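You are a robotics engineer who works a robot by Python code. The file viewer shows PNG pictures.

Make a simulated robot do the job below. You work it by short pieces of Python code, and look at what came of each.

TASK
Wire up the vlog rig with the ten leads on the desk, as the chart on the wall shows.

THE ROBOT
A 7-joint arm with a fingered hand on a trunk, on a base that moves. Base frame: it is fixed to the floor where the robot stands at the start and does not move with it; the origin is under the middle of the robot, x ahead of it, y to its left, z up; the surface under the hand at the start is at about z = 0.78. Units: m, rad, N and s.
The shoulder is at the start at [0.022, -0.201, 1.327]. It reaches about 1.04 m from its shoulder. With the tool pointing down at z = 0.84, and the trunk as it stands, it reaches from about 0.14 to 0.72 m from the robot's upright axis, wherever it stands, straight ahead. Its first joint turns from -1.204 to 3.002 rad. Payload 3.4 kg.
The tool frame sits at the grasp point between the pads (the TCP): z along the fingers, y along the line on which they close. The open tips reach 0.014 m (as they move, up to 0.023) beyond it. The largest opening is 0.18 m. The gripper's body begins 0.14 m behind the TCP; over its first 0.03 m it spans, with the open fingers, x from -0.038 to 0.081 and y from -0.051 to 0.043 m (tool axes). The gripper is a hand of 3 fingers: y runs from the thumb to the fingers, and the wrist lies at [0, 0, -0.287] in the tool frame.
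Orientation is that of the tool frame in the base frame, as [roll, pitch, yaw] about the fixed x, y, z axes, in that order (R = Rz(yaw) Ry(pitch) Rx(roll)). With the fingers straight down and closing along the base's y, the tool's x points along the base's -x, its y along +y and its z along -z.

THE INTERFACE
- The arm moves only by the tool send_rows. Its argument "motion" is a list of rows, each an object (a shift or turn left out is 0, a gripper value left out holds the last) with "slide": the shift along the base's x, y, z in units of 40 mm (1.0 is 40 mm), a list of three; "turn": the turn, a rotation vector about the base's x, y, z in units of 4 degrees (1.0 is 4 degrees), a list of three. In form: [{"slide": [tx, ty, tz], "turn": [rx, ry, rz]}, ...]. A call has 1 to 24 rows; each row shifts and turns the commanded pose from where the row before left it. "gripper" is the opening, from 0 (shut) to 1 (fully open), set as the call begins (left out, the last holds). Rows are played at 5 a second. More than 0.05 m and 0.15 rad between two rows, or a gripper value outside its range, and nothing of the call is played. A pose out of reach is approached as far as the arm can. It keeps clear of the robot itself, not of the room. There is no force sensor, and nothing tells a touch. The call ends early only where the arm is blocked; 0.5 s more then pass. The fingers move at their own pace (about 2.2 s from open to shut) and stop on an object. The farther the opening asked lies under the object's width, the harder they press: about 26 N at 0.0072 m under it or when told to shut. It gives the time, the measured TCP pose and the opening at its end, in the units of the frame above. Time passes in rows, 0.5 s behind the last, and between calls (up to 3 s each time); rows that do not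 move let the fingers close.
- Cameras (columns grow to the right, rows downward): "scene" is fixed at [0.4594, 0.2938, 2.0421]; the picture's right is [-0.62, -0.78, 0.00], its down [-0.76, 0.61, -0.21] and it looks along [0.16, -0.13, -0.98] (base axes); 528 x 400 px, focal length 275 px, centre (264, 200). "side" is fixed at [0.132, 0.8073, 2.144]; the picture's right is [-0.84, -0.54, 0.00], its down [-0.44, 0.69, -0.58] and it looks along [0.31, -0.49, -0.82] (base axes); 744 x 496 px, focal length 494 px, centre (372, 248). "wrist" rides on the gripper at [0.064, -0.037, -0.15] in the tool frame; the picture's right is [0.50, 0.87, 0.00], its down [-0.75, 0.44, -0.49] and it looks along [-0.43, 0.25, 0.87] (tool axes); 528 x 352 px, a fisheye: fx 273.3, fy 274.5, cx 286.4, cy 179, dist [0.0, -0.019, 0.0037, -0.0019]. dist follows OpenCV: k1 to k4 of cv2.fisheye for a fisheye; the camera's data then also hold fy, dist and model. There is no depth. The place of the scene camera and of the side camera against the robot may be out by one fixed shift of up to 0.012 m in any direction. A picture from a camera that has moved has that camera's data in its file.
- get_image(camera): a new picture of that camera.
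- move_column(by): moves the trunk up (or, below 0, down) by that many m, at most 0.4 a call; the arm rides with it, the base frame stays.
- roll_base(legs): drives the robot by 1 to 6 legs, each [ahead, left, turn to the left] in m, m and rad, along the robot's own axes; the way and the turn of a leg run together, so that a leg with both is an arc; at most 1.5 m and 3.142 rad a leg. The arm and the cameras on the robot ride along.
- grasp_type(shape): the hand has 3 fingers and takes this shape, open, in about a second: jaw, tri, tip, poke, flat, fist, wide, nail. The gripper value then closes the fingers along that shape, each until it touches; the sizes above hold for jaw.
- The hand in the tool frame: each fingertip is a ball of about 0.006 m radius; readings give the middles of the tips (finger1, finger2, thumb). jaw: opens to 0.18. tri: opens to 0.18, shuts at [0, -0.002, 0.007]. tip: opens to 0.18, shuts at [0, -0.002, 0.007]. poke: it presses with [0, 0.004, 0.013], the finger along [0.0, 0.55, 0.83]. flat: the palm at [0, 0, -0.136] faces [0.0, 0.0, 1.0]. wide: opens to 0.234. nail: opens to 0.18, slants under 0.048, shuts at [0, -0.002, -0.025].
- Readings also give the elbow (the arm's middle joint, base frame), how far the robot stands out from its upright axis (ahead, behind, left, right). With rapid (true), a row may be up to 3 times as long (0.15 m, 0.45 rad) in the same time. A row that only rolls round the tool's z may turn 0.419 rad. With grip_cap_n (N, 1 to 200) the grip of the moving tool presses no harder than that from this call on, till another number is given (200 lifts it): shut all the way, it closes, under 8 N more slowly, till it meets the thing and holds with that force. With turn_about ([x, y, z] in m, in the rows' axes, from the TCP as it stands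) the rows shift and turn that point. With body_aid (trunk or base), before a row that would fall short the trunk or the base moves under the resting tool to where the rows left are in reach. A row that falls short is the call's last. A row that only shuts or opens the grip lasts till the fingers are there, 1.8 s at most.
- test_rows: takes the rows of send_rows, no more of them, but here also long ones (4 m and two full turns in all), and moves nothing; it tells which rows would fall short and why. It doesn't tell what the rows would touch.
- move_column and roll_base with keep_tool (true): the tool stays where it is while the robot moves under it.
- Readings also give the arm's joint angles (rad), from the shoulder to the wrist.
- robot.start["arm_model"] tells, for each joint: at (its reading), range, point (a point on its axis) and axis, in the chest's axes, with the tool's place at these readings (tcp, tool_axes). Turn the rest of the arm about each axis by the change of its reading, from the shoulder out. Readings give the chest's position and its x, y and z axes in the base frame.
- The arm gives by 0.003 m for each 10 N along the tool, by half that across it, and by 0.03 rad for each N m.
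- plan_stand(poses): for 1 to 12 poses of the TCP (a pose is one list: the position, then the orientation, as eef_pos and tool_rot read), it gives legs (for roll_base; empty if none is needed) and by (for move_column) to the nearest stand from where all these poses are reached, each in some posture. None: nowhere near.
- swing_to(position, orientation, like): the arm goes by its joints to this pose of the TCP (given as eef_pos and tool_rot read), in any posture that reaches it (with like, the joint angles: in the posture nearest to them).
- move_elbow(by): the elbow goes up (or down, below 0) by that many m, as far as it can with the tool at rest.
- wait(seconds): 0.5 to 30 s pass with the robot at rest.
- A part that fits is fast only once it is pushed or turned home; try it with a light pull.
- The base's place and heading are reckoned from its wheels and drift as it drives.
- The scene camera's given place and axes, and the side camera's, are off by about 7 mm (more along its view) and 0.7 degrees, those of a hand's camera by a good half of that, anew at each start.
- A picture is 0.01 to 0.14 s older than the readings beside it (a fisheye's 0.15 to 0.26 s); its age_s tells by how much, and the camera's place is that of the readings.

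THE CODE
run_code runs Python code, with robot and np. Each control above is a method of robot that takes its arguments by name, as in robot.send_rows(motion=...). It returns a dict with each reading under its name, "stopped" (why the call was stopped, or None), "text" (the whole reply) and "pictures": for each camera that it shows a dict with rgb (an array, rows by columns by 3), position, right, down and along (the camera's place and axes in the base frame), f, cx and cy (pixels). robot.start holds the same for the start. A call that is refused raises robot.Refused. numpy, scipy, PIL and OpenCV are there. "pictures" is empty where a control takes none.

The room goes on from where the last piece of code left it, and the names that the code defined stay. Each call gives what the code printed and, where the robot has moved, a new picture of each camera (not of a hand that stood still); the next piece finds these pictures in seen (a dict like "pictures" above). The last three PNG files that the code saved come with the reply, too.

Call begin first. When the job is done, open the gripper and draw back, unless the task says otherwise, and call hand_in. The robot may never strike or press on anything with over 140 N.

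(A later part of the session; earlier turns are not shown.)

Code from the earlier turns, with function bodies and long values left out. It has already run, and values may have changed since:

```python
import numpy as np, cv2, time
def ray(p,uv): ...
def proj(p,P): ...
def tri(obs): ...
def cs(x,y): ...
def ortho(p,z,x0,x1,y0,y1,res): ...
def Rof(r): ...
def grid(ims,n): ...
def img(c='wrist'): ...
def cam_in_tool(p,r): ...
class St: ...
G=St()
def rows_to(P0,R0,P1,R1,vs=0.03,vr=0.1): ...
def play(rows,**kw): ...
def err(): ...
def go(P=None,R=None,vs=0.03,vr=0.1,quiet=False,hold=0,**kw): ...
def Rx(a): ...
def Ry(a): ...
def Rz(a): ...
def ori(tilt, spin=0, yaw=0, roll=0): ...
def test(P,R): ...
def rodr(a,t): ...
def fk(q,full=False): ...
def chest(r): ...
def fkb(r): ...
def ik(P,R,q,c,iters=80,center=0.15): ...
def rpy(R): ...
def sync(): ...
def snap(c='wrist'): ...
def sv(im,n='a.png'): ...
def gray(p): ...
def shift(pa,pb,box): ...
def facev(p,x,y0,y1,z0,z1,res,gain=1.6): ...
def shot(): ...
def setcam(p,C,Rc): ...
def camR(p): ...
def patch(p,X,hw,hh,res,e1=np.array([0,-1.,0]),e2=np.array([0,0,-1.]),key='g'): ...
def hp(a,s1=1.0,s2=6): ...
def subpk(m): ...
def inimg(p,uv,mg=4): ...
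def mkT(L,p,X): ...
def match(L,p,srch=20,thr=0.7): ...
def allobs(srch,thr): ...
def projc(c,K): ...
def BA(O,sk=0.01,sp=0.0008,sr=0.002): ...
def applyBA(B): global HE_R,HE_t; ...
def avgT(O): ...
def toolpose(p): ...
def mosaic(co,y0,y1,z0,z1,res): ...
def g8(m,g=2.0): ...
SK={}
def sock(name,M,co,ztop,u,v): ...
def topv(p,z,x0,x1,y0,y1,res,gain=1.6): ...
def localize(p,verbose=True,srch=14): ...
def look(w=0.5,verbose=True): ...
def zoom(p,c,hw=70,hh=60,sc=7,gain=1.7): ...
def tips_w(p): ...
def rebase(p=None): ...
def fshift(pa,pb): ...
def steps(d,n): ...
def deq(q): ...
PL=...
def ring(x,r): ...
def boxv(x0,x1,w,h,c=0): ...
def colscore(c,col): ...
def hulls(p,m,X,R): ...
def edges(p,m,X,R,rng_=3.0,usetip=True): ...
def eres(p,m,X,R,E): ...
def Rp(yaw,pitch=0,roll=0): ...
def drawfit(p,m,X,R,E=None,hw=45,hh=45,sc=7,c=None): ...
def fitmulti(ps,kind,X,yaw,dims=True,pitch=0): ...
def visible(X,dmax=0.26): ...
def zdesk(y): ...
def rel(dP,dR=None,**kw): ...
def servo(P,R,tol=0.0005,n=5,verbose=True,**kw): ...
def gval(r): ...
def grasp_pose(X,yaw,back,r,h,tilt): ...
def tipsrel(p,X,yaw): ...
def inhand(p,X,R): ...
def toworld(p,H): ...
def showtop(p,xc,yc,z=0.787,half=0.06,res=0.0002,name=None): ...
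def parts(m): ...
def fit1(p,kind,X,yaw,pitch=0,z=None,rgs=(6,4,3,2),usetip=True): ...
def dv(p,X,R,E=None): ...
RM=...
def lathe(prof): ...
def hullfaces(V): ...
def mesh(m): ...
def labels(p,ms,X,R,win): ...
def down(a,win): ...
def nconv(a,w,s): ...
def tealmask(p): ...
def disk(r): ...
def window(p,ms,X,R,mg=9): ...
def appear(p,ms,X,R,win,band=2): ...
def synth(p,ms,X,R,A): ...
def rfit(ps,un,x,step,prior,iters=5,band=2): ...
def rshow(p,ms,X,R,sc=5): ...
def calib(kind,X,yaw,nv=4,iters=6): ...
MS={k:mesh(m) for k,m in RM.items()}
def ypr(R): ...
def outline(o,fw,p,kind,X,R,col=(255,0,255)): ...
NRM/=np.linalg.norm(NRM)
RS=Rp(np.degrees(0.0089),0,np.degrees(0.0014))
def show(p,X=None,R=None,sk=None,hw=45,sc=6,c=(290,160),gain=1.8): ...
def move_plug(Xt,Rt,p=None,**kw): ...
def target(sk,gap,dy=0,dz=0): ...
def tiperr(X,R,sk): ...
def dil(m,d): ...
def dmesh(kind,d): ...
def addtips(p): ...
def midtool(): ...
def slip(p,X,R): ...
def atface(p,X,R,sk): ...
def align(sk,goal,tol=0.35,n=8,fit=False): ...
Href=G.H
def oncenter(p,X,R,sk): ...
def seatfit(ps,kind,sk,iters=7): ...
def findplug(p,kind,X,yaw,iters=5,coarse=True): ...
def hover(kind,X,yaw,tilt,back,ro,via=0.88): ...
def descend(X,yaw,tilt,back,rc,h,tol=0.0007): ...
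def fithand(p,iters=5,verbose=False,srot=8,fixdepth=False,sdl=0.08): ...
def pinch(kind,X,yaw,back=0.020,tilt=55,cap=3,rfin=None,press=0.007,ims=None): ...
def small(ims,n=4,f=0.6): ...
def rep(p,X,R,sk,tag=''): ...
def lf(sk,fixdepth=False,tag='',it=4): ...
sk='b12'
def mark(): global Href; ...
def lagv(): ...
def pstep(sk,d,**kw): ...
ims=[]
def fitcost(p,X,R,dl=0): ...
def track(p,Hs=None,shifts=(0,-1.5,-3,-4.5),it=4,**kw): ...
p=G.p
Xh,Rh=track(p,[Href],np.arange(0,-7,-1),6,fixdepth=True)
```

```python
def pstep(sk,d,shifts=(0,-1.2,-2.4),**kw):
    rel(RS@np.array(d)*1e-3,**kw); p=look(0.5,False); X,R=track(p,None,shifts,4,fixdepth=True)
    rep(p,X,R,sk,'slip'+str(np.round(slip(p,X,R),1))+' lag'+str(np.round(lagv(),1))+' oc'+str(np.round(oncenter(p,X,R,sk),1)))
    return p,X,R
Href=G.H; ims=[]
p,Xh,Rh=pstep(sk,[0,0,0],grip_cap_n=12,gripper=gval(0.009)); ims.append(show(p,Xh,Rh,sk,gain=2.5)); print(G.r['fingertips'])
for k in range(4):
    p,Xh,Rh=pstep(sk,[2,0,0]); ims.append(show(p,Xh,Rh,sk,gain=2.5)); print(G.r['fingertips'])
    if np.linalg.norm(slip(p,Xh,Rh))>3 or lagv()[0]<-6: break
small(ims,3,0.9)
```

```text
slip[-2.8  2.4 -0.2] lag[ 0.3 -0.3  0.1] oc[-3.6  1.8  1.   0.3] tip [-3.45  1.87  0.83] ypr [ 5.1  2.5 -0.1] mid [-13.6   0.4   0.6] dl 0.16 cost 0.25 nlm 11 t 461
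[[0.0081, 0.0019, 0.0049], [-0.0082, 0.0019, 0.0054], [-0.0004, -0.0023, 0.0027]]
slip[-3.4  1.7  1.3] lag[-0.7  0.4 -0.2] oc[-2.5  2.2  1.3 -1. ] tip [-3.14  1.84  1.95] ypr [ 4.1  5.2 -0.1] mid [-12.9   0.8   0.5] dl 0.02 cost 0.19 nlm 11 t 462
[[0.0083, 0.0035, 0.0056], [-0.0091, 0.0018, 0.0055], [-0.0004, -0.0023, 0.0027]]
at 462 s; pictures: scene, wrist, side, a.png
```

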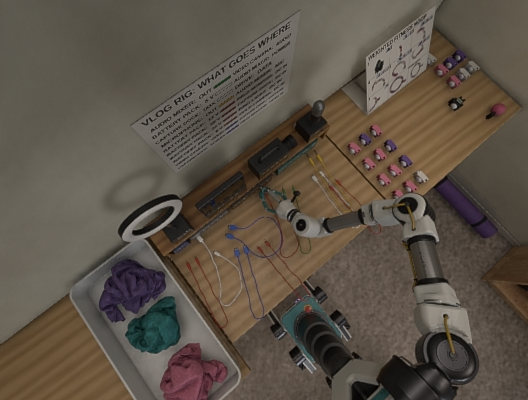

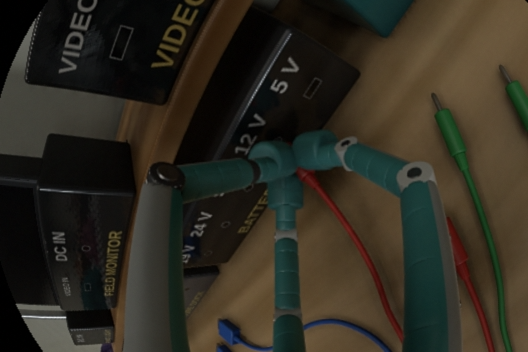

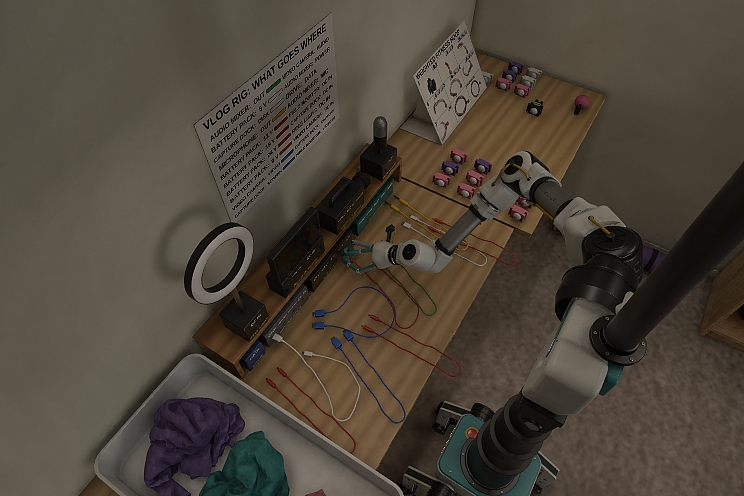

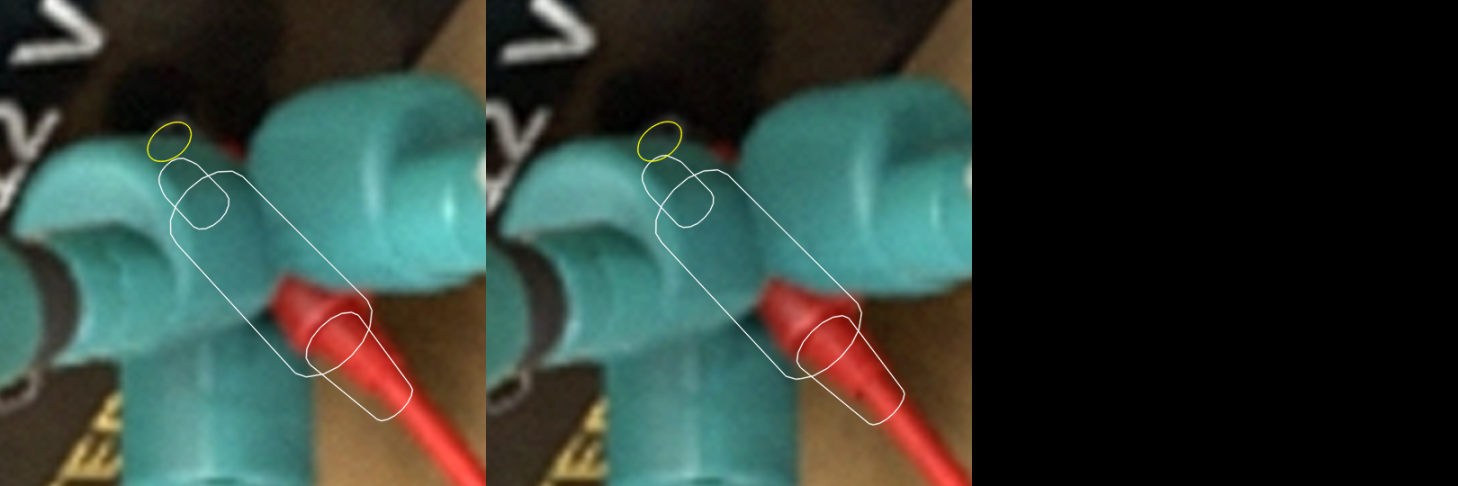

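```python
rel([0,0,0],gripper=gval(0.02),hold=2,grip_cap_n=200); p=look(0.5,False)
def seatfit(ps,kind,sk,iters=6,gaps=np.arange(-10,1,1.0)):
    rnd=RM[kind]['rnd']; G.kind=kind
    def un(x): return dmesh(kind,x[5]),SK[sk]+RS@x[:3]*1e-3,RS@Rp(x[3],x[4],x[6])
    c0=[(sum(fitcost(p,*un(np.array([g,0,0,yw,0,0,0]))[1:]) for p in ps),g,yw) for g in gaps for yw in(-4,0,4)]
    x0=np.array([min(c0)[1],0,0,min(c0)[2],0,0.1,0]); x,sd,c,As=rfit(ps,un,x0,np.array([.25,.25,.25,1,1,.2,1.5]),lambda x:(x-x0)/np.array([4,.3,.3,6,6,.2,0.01 if rnd else 4]),iters)
    print(sk,'body front (gap,y,z)',np.round(x[:3],2),'ypr',np.round(x[[3,4,6]],1),'dl',round(x[5],2),'cost',round(float(c),2))
    return x,un(x)
x,cur=seatfit([p],'dc',sk)
sv(grid([show(p,cur[1],cur[2],sk,gain=3),show(p,None,None,None,gain=4)],2))
```

```text
b12 body front (gap,y,z) [-11.16  -0.13  -0.45] ypr [2.8 0.3 0. ] dl -0.07 cost 0.29
at 465 s; pictures: scene, wrist, side, a.png
```

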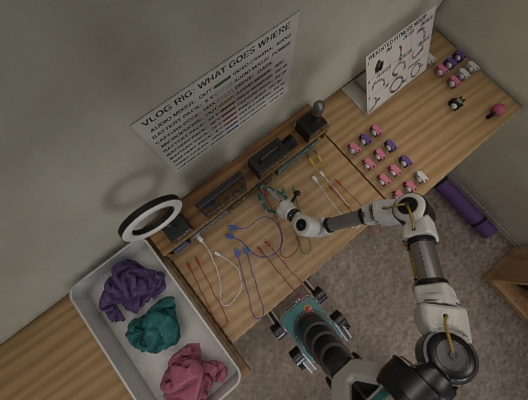

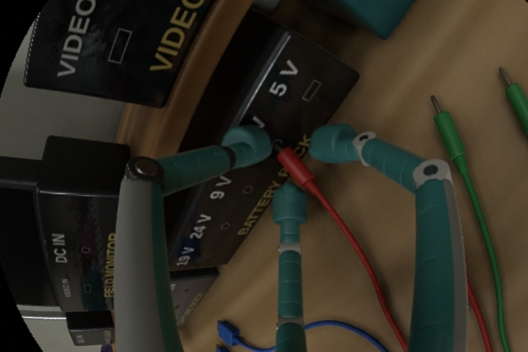

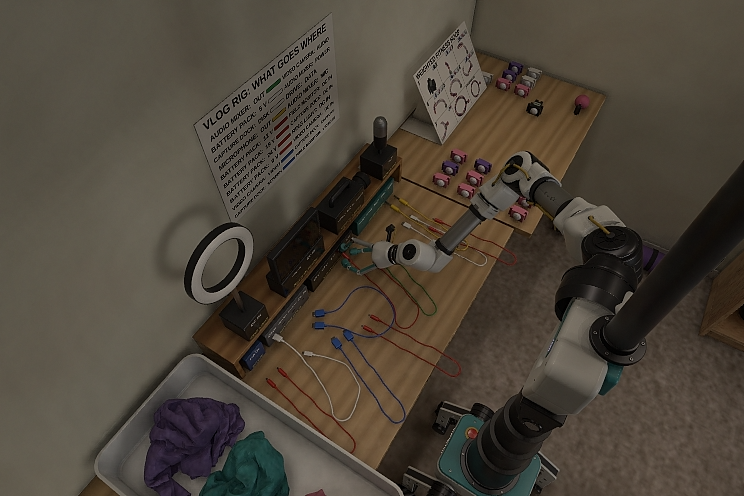

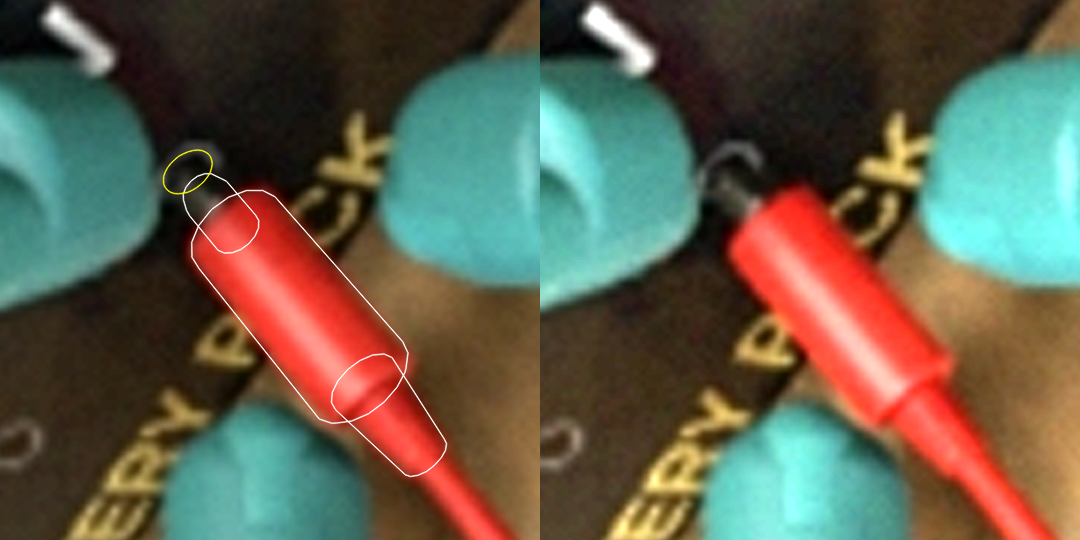

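```python
ps=[p]
rel([-0.012,0,0.015],vs=0.008); ps.append(look(0.5,False))
rel([-0.01,-0.05,0.015],vs=0.015); ps.append(look(0.5,False))
def freefit(ps,kind,X0,starts,iters=8):
    rnd=RM[kind]['rnd']; G.kind=kind; Lt=RM[kind]['Lt']*1e-3
    def un(x):
        R=RS@Rp(x[3],x[4],x[6]); return dmesh(kind,x[5]),X0+RS@x[:3]*1e-3-R[:,0]*Lt,R
    c0=[(sum(fitcost(p,*un(np.array(s_))[1:]) for p in ps),s_) for s_ in starts]; x0=np.array(min(c0)[1],float)
    x,sd,c,As=rfit(ps,un,x0,np.array([.25,.25,.25,1,1,.2,1.5]),lambda x:(x-x0)/np.array([4,4,4,10,10,.2,0.01 if rnd else 4]),iters)
    print('tip',np.round(x[:3],2),'ypr',np.round(x[[3,4,6]],1),'dl',round(x[5],2),'cost',round(float(c),2)); return x,un(x)
x,cur=freefit(ps,'dc',SK[sk],[[d,0,0,yw,pt,0,0] for d in(1,3,5) for yw in(-8,0,8) for pt in(0,10,20,30,40)])
sv(grid([show(q,cur[1],cur[2],sk,c=proj(q,cur[1]-0.008*NRM)[0],gain=3) for q in ps],3))
```

```text
tip [ 0.86 -0.12  0.46] ypr [-6.8 18.5  0. ] dl 0.13 cost 0.24
at 468 s; pictures: scene, wrist, side, a.png
```

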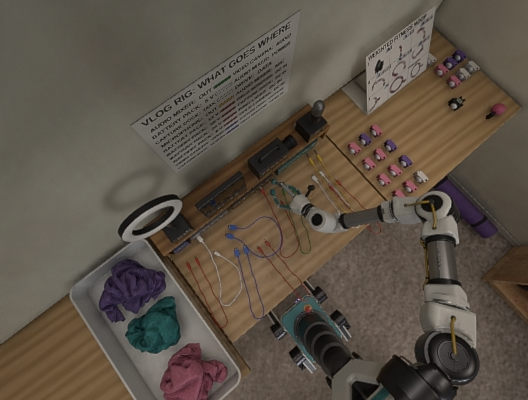

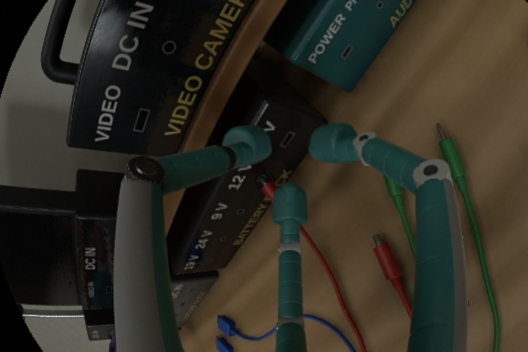

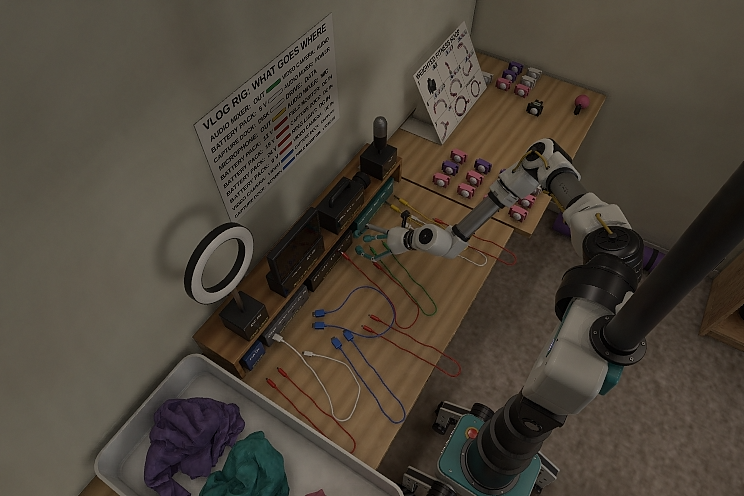

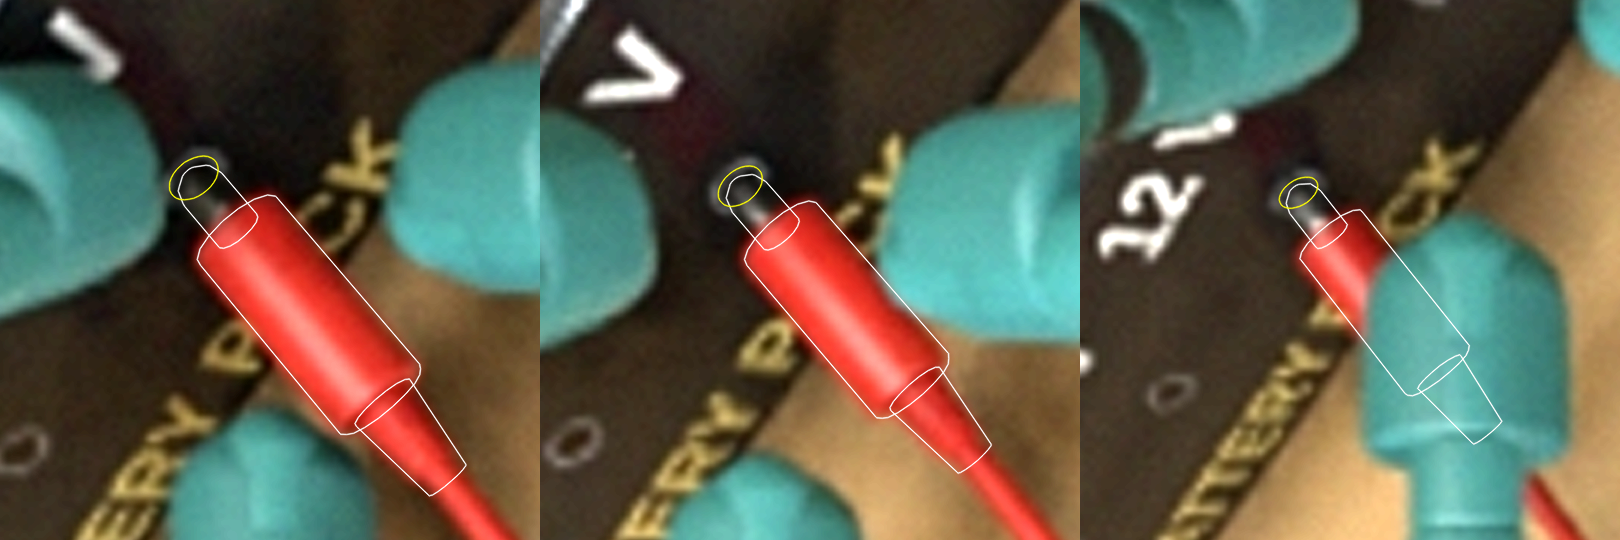

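```python
def air_pose(X,R,back,rc,tz,th):
    Rt=R@ori(th,90,0); M=X+R@np.array([-back,0.0008,tz])
    return M-Rt@np.array([0,rc/2,0.007]),Rt
_,X,R=cur; R=Rp(*ypr(R)[:2])
P,Rt=air_pose(X,R,0.020,0.012,-0.0002,52)
rebase(); go(P+[-0.015,0,0.035],Rt,quiet=True,gripper=gval(0.018),vs=0.015); p=look(0.5,False)
rel(P+[-0.002,0,0.008]-p['Pt'],Rt@p['Rt'].T,vs=0.008); p=look(0.5,False)
p=servo(P,Rt,0.0005,5)
x,cur2=freefit([p],'dc',SK[sk],[list(x)],3)
ims=[show(p,X,R,sk,gain=2.5)]; print(np.round((tips_w(p)-X)@R*1e3,1).tolist())
G.H=inhand(p,X,R); G.ft=[[],[],[]]; G.tz=0
rel([0,0,0],gripper=gval(0.0105),grip_cap_n=3,hold=7); p,Xh,Rh=lf(sk); ims.append(show(p,Xh,Rh,sk,gain=2.5)); print(G.r['fingertips'])
small(ims,3,1)
```

```text
servo k 5 err [ 0.14  0.06 -0.28] [ 0.02 -0.06  0.35] nlm 9 [0.13 0.05 0.07]
tip [ 0.97 -0.09 -0.06] ypr [-6.8 17.3  0. ] dl 0.16 cost 0.23
[[-21.4, -14.3, -2.7], [-21.7, 16.8, -3.3], [-5.0, 1.1, 18.9]]
 tip [2.7  0.56 0.45] ypr [-8.2 20.5 -0.1] mid [-20.8   0.8   2.5] dl 0.19 cost 0.38 nlm 12 t 480
[[0.0095, 0.0036, 0.007], [-0.0127, 0.0051, 0.0071], [0.0001, -0.0092, 0.0067]]
at 480 s; pictures: scene, wrist, side, a.png
```

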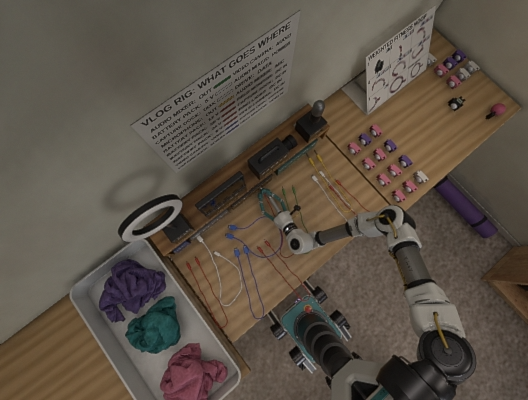

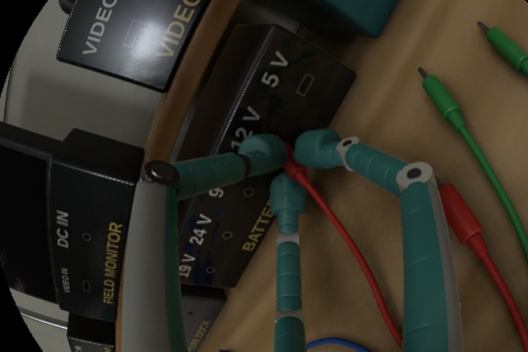

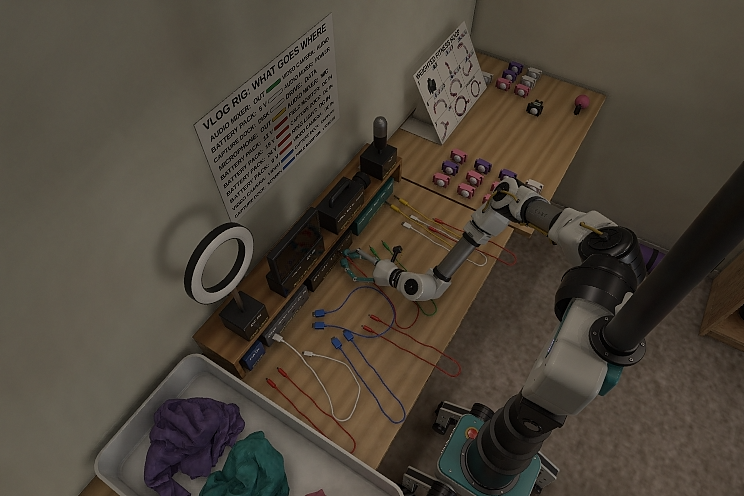

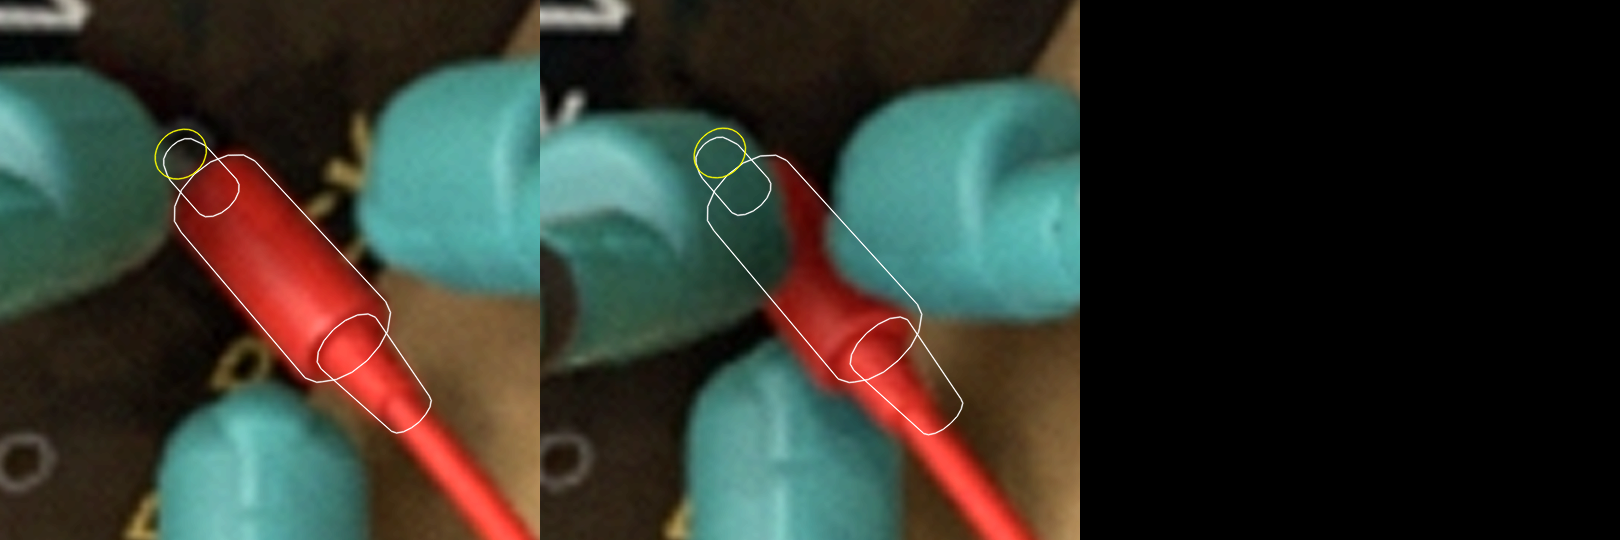

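```python
def colprob(p,col):
    I=p['rgb'].astype(np.float32)+2; R_,G_,B_=I[...,0],I[...,1],I[...,2]
    sg=lambda v:np.clip(v,-1,1)
    if col=='red': return np.minimum(sg((R_/G_-2.0)/0.4),sg((R_-G_-8)/5))
    if col=='green': return np.minimum(sg((G_/R_-1.2)/0.2),sg((G_/B_-1.4)/0.15))
    if col=='yellow': return np.minimum(sg((R_/B_-2.8)/0.5),sg((G_/R_-0.62)/0.05))
    if col=='blue': return np.minimum(sg((B_/G_-1.3)/0.15),sg((B_-R_-8)/5))
    if col=='white': return np.minimum(np.minimum(sg((B_/R_-0.74)/0.06),sg((R_/G_-0.85)/0.05)),sg((G_-52)/10))
def coarse(p,X,R,sr=7,yaws=(-6,-3,0,3,6),pits=(-6,0,6),kind=None,pen=1.0):
    kind=kind or G.kind; ms=MS[kind]; S=colprob(p,PL[kind]['col']); S[tealmask(p)>0]=0; S=np.pad(S,30)
    win=window(p,ms,X,R,6); x0,y0,w,h=win; big=S[y0+30-sr:y0+30+h+sr,x0+30-sr:x0+30+w+sr]; piv=np.array([-0.015,0,0]); C=X+R@piv; best=None
    gy,gx=np.mgrid[-sr:sr+1,-sr:sr+1]; isb=np.r_[0,(ms['part']>0)*1.,np.zeros(255-len(ms['part']))].astype(np.float32)
    for a in yaws:
        for b in pits:
            R2=R@Rp(a,b); X2=C-R2@piv; T=cv2.resize(isb[labels(p,ms,X2,R2,win)],(w,h),interpolation=cv2.INTER_AREA)
            m=cv2.matchTemplate(big,T,cv2.TM_CCORR)-pen*(0.25*(gx**2+gy**2)+0.12*(a*a+b*b)); j=np.unravel_index(np.argmax(m),m.shape)
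            if best is None or m[j]>best[0]: best=(m[j],X2,R2,np.array([j[1]-sr,j[0]-sr]))
    _,X2,R2,d=best; u=proj(p,C)[0]; C2=p['position']+ray(p,u+d)[0]*np.linalg.norm(C-p['position'])
    return X2+C2-C,R2
def track(p,it=5,**kw):
    X,R=toworld(p,G.H); c=[(fitcost(p,X,R,G.dl0)-0.005,X,R)]
    X2,R2=coarse(p,X,R); c.append((fitcost(p,X2,R2,G.dl0),X2,R2))
    for s_ in(-1.5,-3): c.append((fitcost(p,X+R[:,0]*s_*1e-3,R,G.dl0),X+R[:,0]*s_*1e-3,R))
    best=None; order=np.argsort([k[0] for k in c]); H0=G.H
    for i in sorted({int(order[0]),1}):
        G.H=inhand(p,c[i][1],c[i][2]); G.dl=G.dl0; o=fithand(p,it,**kw); sc=fitcost(p,*o,G.dl0)
        if best is None or sc<best[0]: best=(sc,o,G.H,G.dl,G.cost)
    _,o,G.H,G.dl,G.cost=best; return o
G.H=inhand(p,X,R); t0=time.time(); Xh,Rh=track(p,6); rep(p,Xh,Rh,sk); print(time.time()-t0)
sv(grid([show(p,Xh,Rh,sk,gain=3),rshow(p,MS['dc'],Xh,Rh,6)],2))
```

```text
tip [ 1.14 -0.36  0.97] ypr [-11.   17.8  -0.1] mid [-19.7   0.6   0.2] dl 0.04 cost 0.22 nlm 12 t 480
0.3502626419067383
at 480 s; pictures: a.png
```

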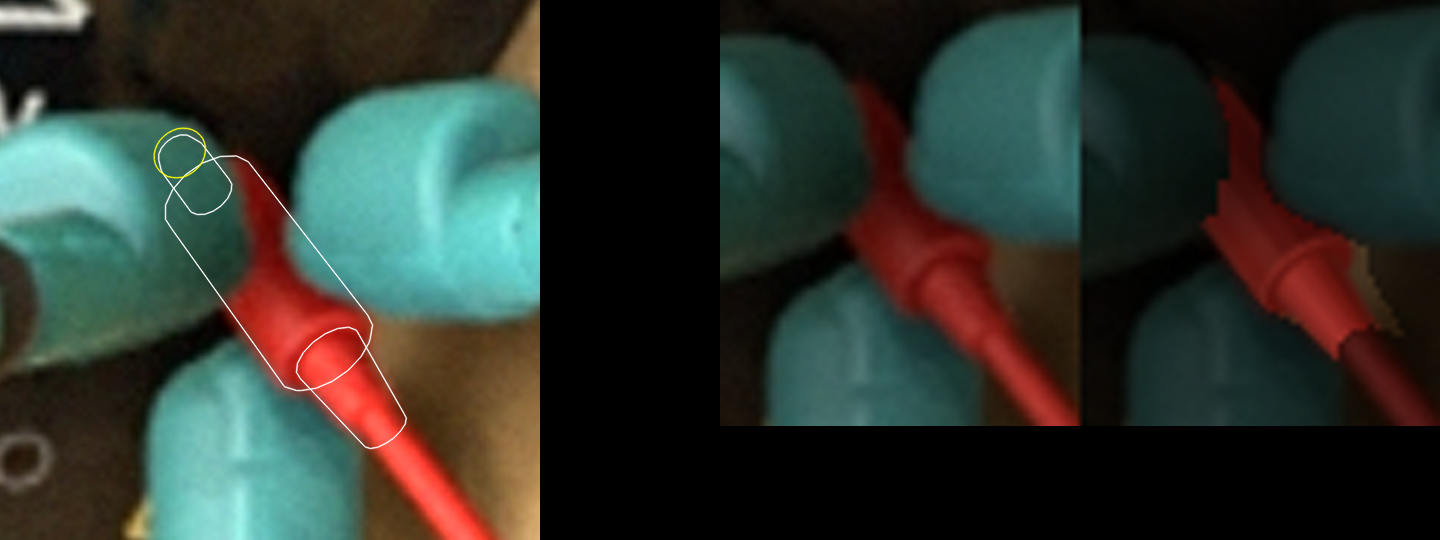

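```python
def lf(sk,fixdepth=False,tag='',it=4):
    p=look(0.5,False); X,R=track(p,it,fixdepth=fixdepth); rep(p,X,R,sk,tag); return p,X,R
def pstep(sk,d,**kw):
    rel(RS@np.array(d)*1e-3,**kw); p=look(0.5,False); X,R=track(p,4,fixdepth=True)
    rep(p,X,R,sk,'slip'+str(np.round(slip(p,X,R),1))+' lag'+str(np.round(lagv(),1))+' oc'+str(np.round(oncenter(p,X,R,sk),1)))
    return p,X,R
ims=[]
for f in [0.66,0.5,0.0]:
    a=ypr(RS.T@Rh); Rt=RS@Rp(a[0]*f,a[1]*f); Xt=SK[sk]+NRM*0.0003-Rt[:,0]*0.0094
    move_plug(Xt,Rt,vs=0.003,vr=0.03); p,Xh,Rh=lf(sk,True); ims.append(show(p,Xh,Rh,sk,gain=2.5))
print(G.r['fingertips']); small(ims,3,1)
```

```text
tip [0.93 0.11 0.07] ypr [-6.6 11.1 -0.1] mid [-19.8   0.6   0.1] dl 0.10 cost 0.20 nlm 13 t 482
 tip [ 0.91  0.19 -0.54] ypr [-3.1  4.6 -0.1] mid [-19.8   0.8   0. ] dl 0.09 cost 0.18 nlm 12 t 484
 tip [0.73 0.08 0.02] ypr [ 0.6 -0.  -0.1] mid [-19.9   0.7  -0.1] dl -0.01 cost 0.20 nlm 12 t 486
[[0.0095, 0.0036, 0.007], [-0.0127, 0.0051, 0.0071], [0.0001, -0.0092, 0.0067]]
at 486 s; pictures: scene, wrist, side, a.png
```

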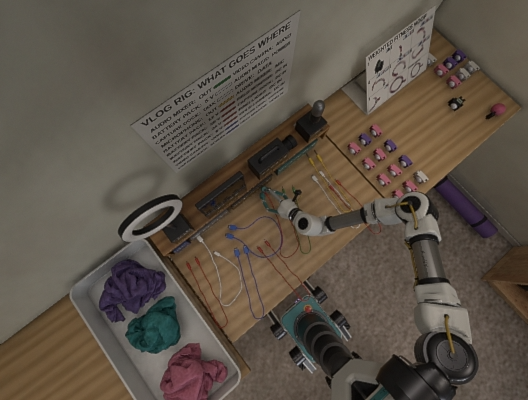

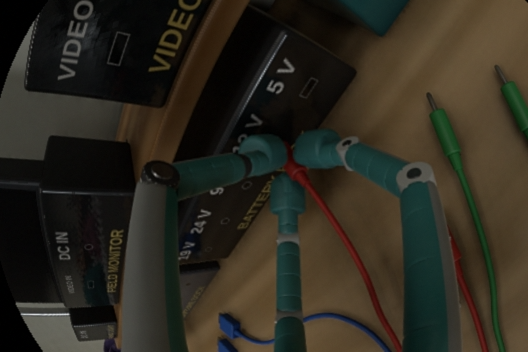

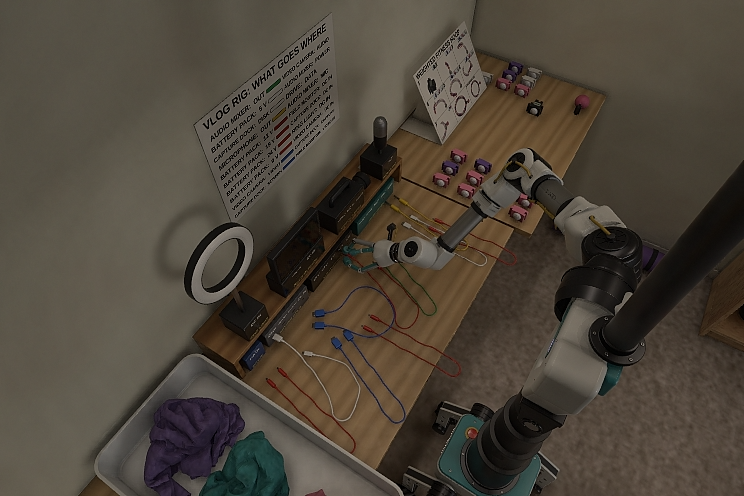

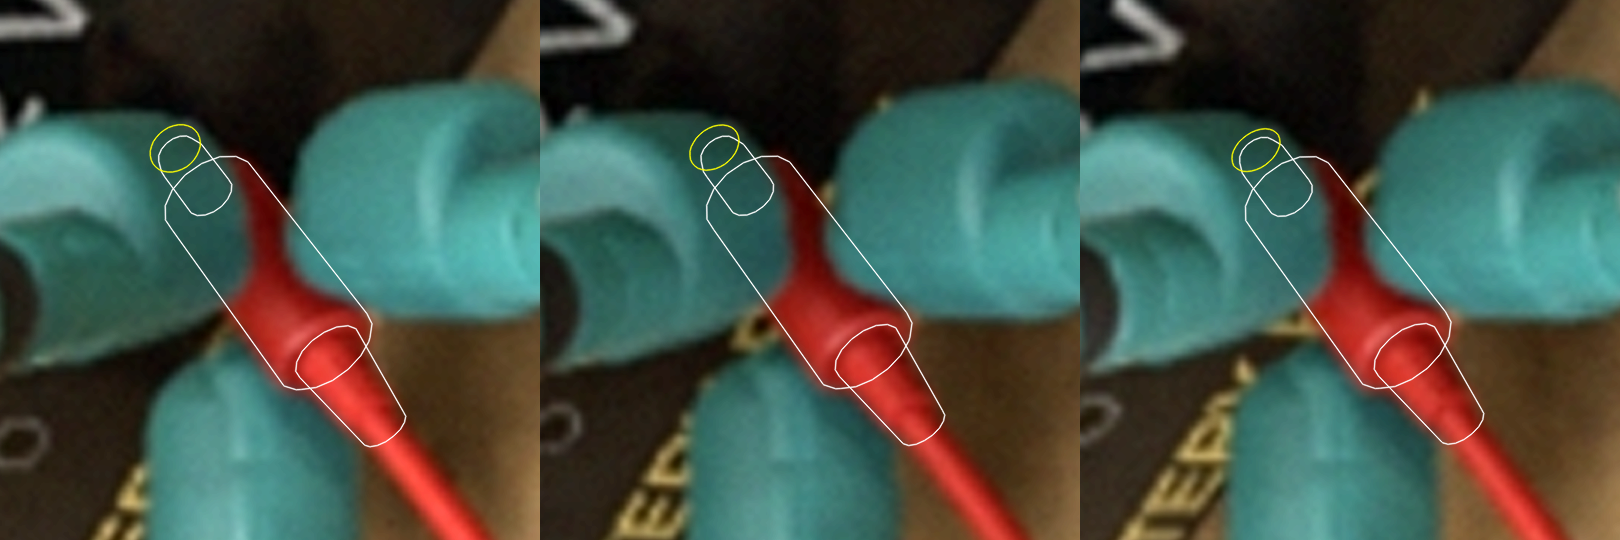

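```python
mark(); ims=[]
p,Xh,Rh=pstep(sk,[0.5,0,0],grip_cap_n=8); ims.append(show(p,Xh,Rh,sk,gain=2.5)); print(G.r['width'],G.r['fingertips'])
for k in range(7):
    p,Xh,Rh=pstep(sk,[2,0,0]); ims.append(show(p,Xh,Rh,sk,gain=2.5)); print(G.r['width'],G.r['fingertips'])
    if np.linalg.norm(slip(p,Xh,Rh))>2.5 or lagv()[0]<-6: break
small(ims,4,0.7)
```

```text
slip[-0.2 -0.  -0.5] lag[-0.6 -0.1  0.1] oc[ 0.2 -0.2 -0.1  0.3] tip [ 0.39 -0.06 -0.3 ] ypr [ 0.7 -0.6 -0.1] mid [-19.7   0.4  -0. ] dl -0.01 cost 0.20 nlm 12 t 487
0.0104 [[0.0096, 0.0041, 0.007], [-0.0109, 0.0052, 0.0073], [0.0008, -0.0078, 0.0061]]
slip[-0.7 -0.1 -0.9] lag[-1.5 -0.4  0.7] oc[ 1.  -0.5 -0.3 -0.1] tip [ 0.98 -0.51 -0.2 ] ypr [ 0.4 -0.8 -0.1] mid [-19.2   0.3   0.3] dl 0.02 cost 0.22 nlm 12 t 489
0.0114 [[0.0096, 0.0041, 0.007], [-0.0109, 0.0052, 0.0073], [0.0004, -0.0065, 0.0054]]
slip[-0.9  0.4  1.3] lag[-2.2 -1.2 -0.5] oc[ 3.  -0.2 -0.1 -1.4] tip [ 2.08 -0.75  0.76] ypr [ 1.3  4.4 -0.1] mid [-19.1  -0.    0.7] dl -0.01 cost 0.24 nlm 12 t 490
0.011 [[0.0096, 0.0041, 0.007], [-0.0104, 0.0056, 0.0069], [0.0002, -0.0059, 0.0049]]
slip[-2.  -0.1  1.1] lag[-3.3 -0.4 -0.2] oc[ 2.9  0.1  0.1 -1.4] tip [ 1.99 -0.44  0.93] ypr [ 0.5  3.6 -0.1] mid [-18.1   0.3   0.3] dl 0.00 cost 0.23 nlm 12 t 491
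0.011 [[0.0082, 0.0045, 0.0069], [-0.0104, 0.0056, 0.0069], [0.0002, -0.0059, 0.0049]]
slip[-2.3  0.2  0.6] lag[-3.5 -0.6 -0.1] oc[ 3.9 -0.  -0.  -0.7] tip [ 3.41 -0.3   0.46] ypr [ 1.1  2.8 -0.1] mid [-18.1   0.2   0.2] dl 0.02 cost 0.18 nlm 12 t 492
0.011 [[0.0091, 0.0054, 0.0066], [-0.0115, 0.0072, 0.0066], [0.0, -0.008, 0.0066]]
slip[-4.8 -0.3  1.3] lag[-3.3 -0.  -0.1] oc[ 4.   0.2  0.1 -1.4] tip [ 3.07 -0.33  1.09] ypr [ 0.3  4.1 -0.1] mid [-15.6   0.7   0.1] dl -0.04 cost 0.18 nlm 10 t 493
0.0103 [[0.0072, 0.005, 0.0066], [-0.0116, 0.0048, 0.007], [-0.0002, -0.0044, 0.0051]]
at 493 s; pictures: scene, wrist, side, a.png
```

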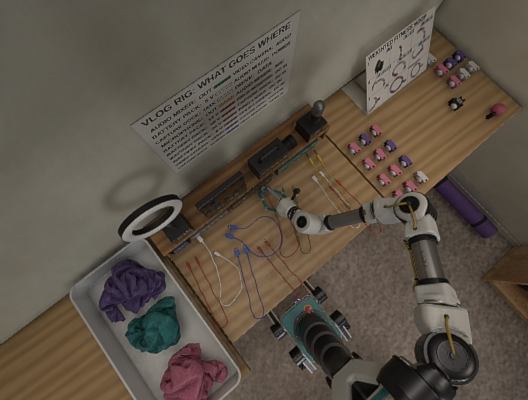

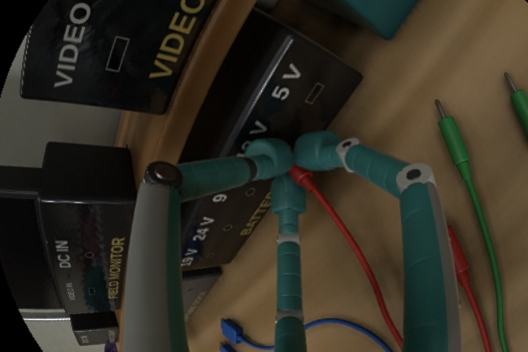

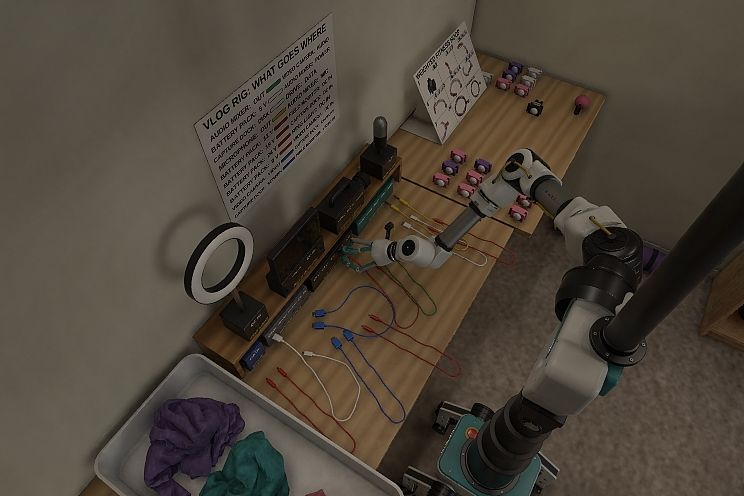

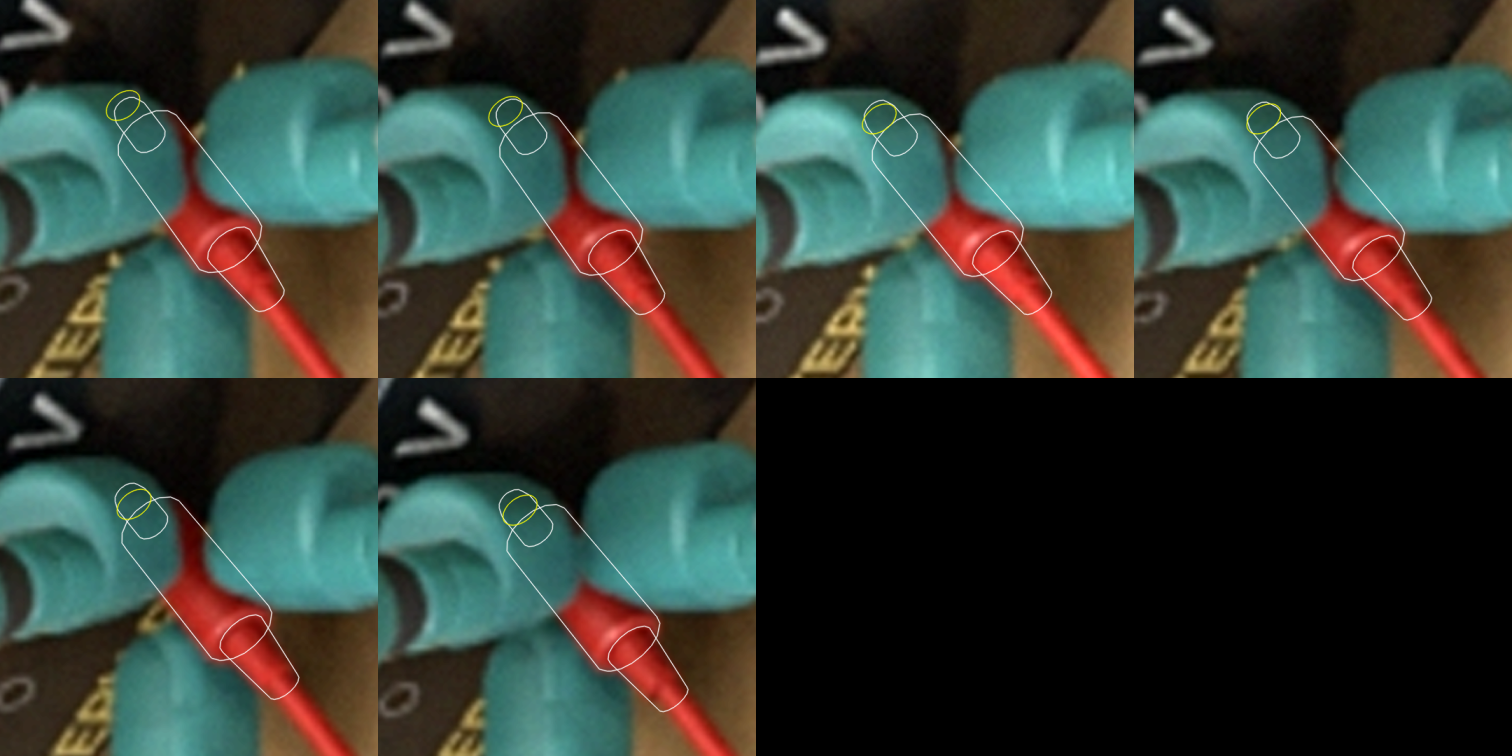

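```python
rel(-NRM*0.002); rel([0,0,0],gripper=gval(0.019),hold=2,grip_cap_n=200); ps=[look(0.5,False)]
rel([-0.012,0,0.012],vs=0.008); ps.append(look(0.5,False))
x,cur=freefit(ps,'dc',SK[sk],[[d,0,0,yw,pt,0,0] for d in(1,2,3,4,5,6) for yw in(-4,0,4) for pt in(0,5,10,18)])
sv(grid([show(q,cur[1],cur[2],sk,c=proj(q,cur[1]-0.008*NRM)[0],gain=3) for q in ps],3))
```

```text
tip [3.95 0.35 0.16] ypr [1.4 3.6 0. ] dl 0.11 cost 0.18
at 498 s; pictures: scene, wrist, side, a.png
```

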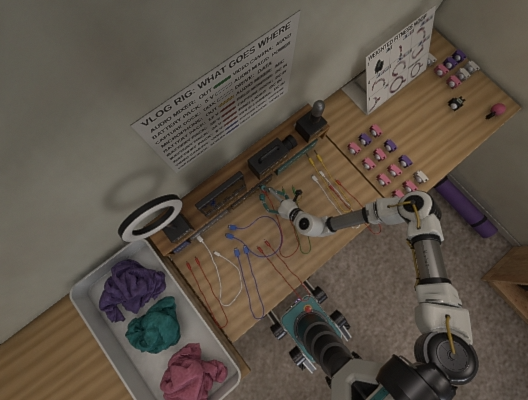

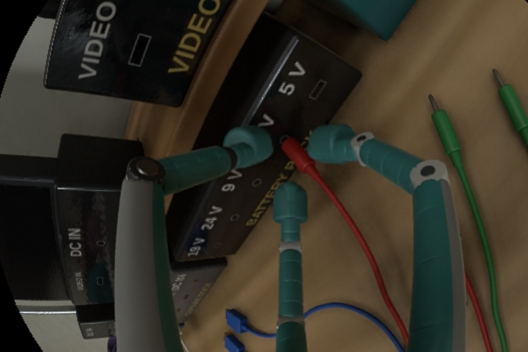

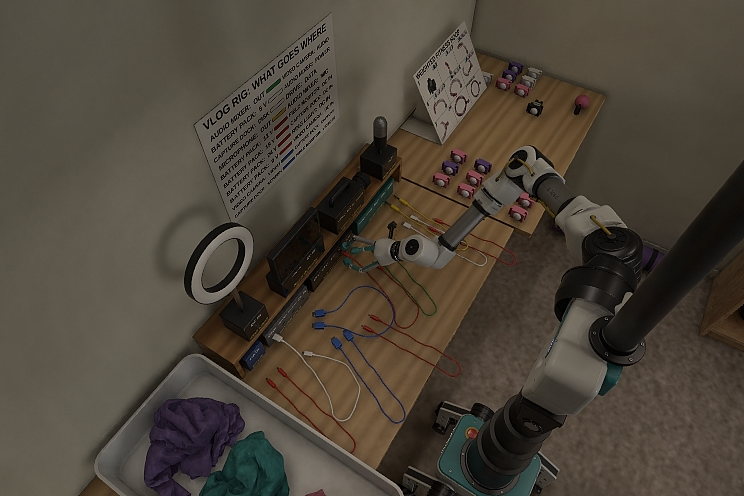

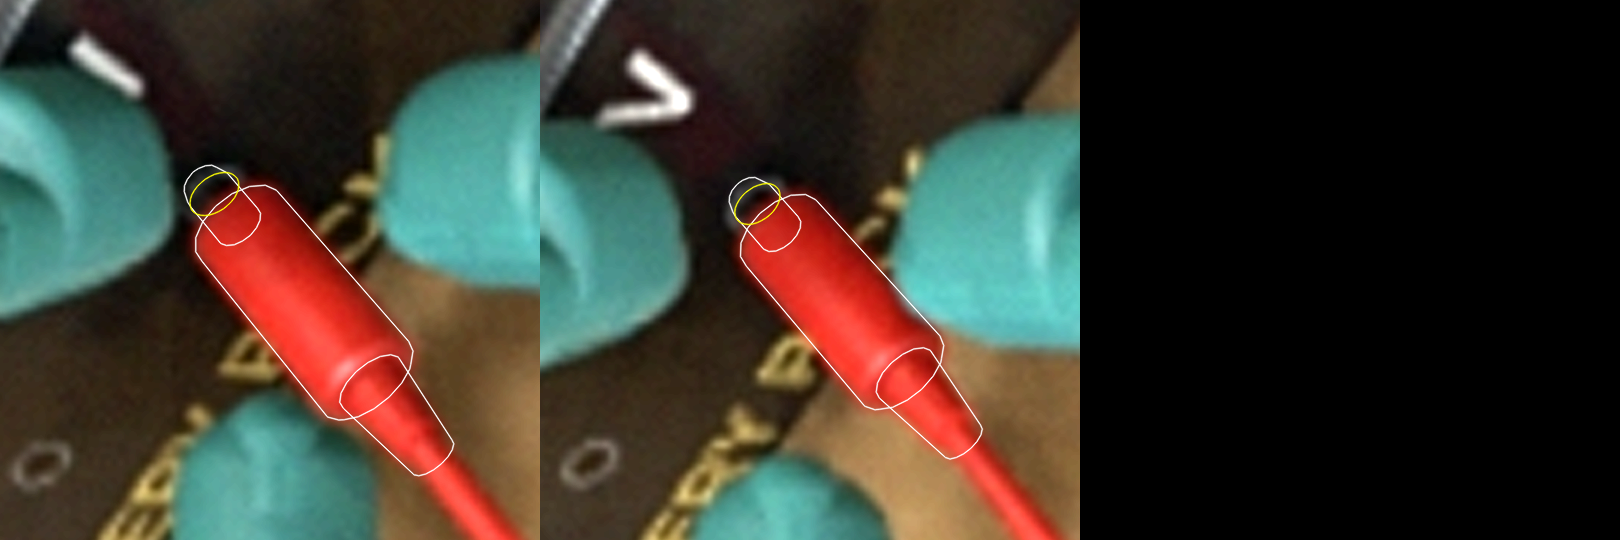

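```python
_,X,R=cur; R=Rp(*ypr(R)[:2])
def chuck_pose(X,R,back,tilt,dz=0):
    Rt=RS@ori(tilt,90,0); M=X+R@np.array([-back,0.0008,dz])
    return M-Rt@np.array([0,0,0.007]),Rt
P,Rt=chuck_pose(X,R,0.0257+0.0065,70,-0.0005)
p=G.p; rel(P+[-0.005,0,0.025]-p['Pt'],Rt@p['Rt'].T,vs=0.008,vr=0.06,gripper=gval(0.017)); p=look(0.5,False)
rel(P-p['Pt'],Rt@p['Rt'].T,vs=0.006); p=servo(P,Rt,0.0006,4)
print(np.round((tips_w(p)-X)@R*1e3,1).tolist()); ims=[show(p,X,R,sk,gain=2.5)]
rel([0,0,0],gripper=0.0,grip_cap_n=7,hold=7); p=look(0.5,False); print(G.r['width'],np.round((tips_w(p)-X)@R*1e3,1).tolist()); ims.append(show(p,X,R,sk,gain=2.5))
mark()
for k in range(7):
    rel(NRM*0.002); p=look(0.5,False); print(np.round(lagv(),1),G.r['width'],np.round((tips_w(p)-SK[sk])@RS*1e3,1).tolist()); ims.append(show(p,X,R,sk,gain=2.5))
    if lagv()[0]<-7: break
small(ims,5,0.6)
```

```text
servo k 4 err [-0.21 -0.44 -1.14] [0.24 0.19 0.07] nlm 11 [0.15 0.06 0.08]
[[-36.9, -15.0, -8.7], [-34.9, 15.1, -8.6], [-26.0, -0.6, 13.9]]
0.0068 [[-34.2, -4.9, -3.7], [-33.9, 7.0, -4.5], [-29.4, 0.8, 7.3]]
[-1.6  0.5 -0.1] 0.0056 [[-38.5, -5.3, -8.0], [-38.7, 6.7, -8.0], [-36.5, 0.4, 4.1]]
[-3.3  0.8  0.3] 0.0055 [[-38.1, -5.0, -7.6], [-38.3, 7.0, -7.6], [-36.1, 0.7, 4.4]]
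[-4.8  1.2  0.6] 0.0057 [[-37.7, -4.6, -7.2], [-37.9, 7.4, -7.3], [-35.7, 1.2, 4.8]]
[-6.5  1.3  0.4] 0.0055 [[-37.3, -4.4, -7.5], [-37.4, 7.4, -8.6], [-35.3, 1.3, 4.5]]
[-8.   1.6  0.1] 0.0059 [[-37.4, -4.8, -8.7], [-36.9, 7.7, -8.8], [-35.2, 0.9, 3.8]]
at 514 s; pictures: scene, wrist, side, a.png
```

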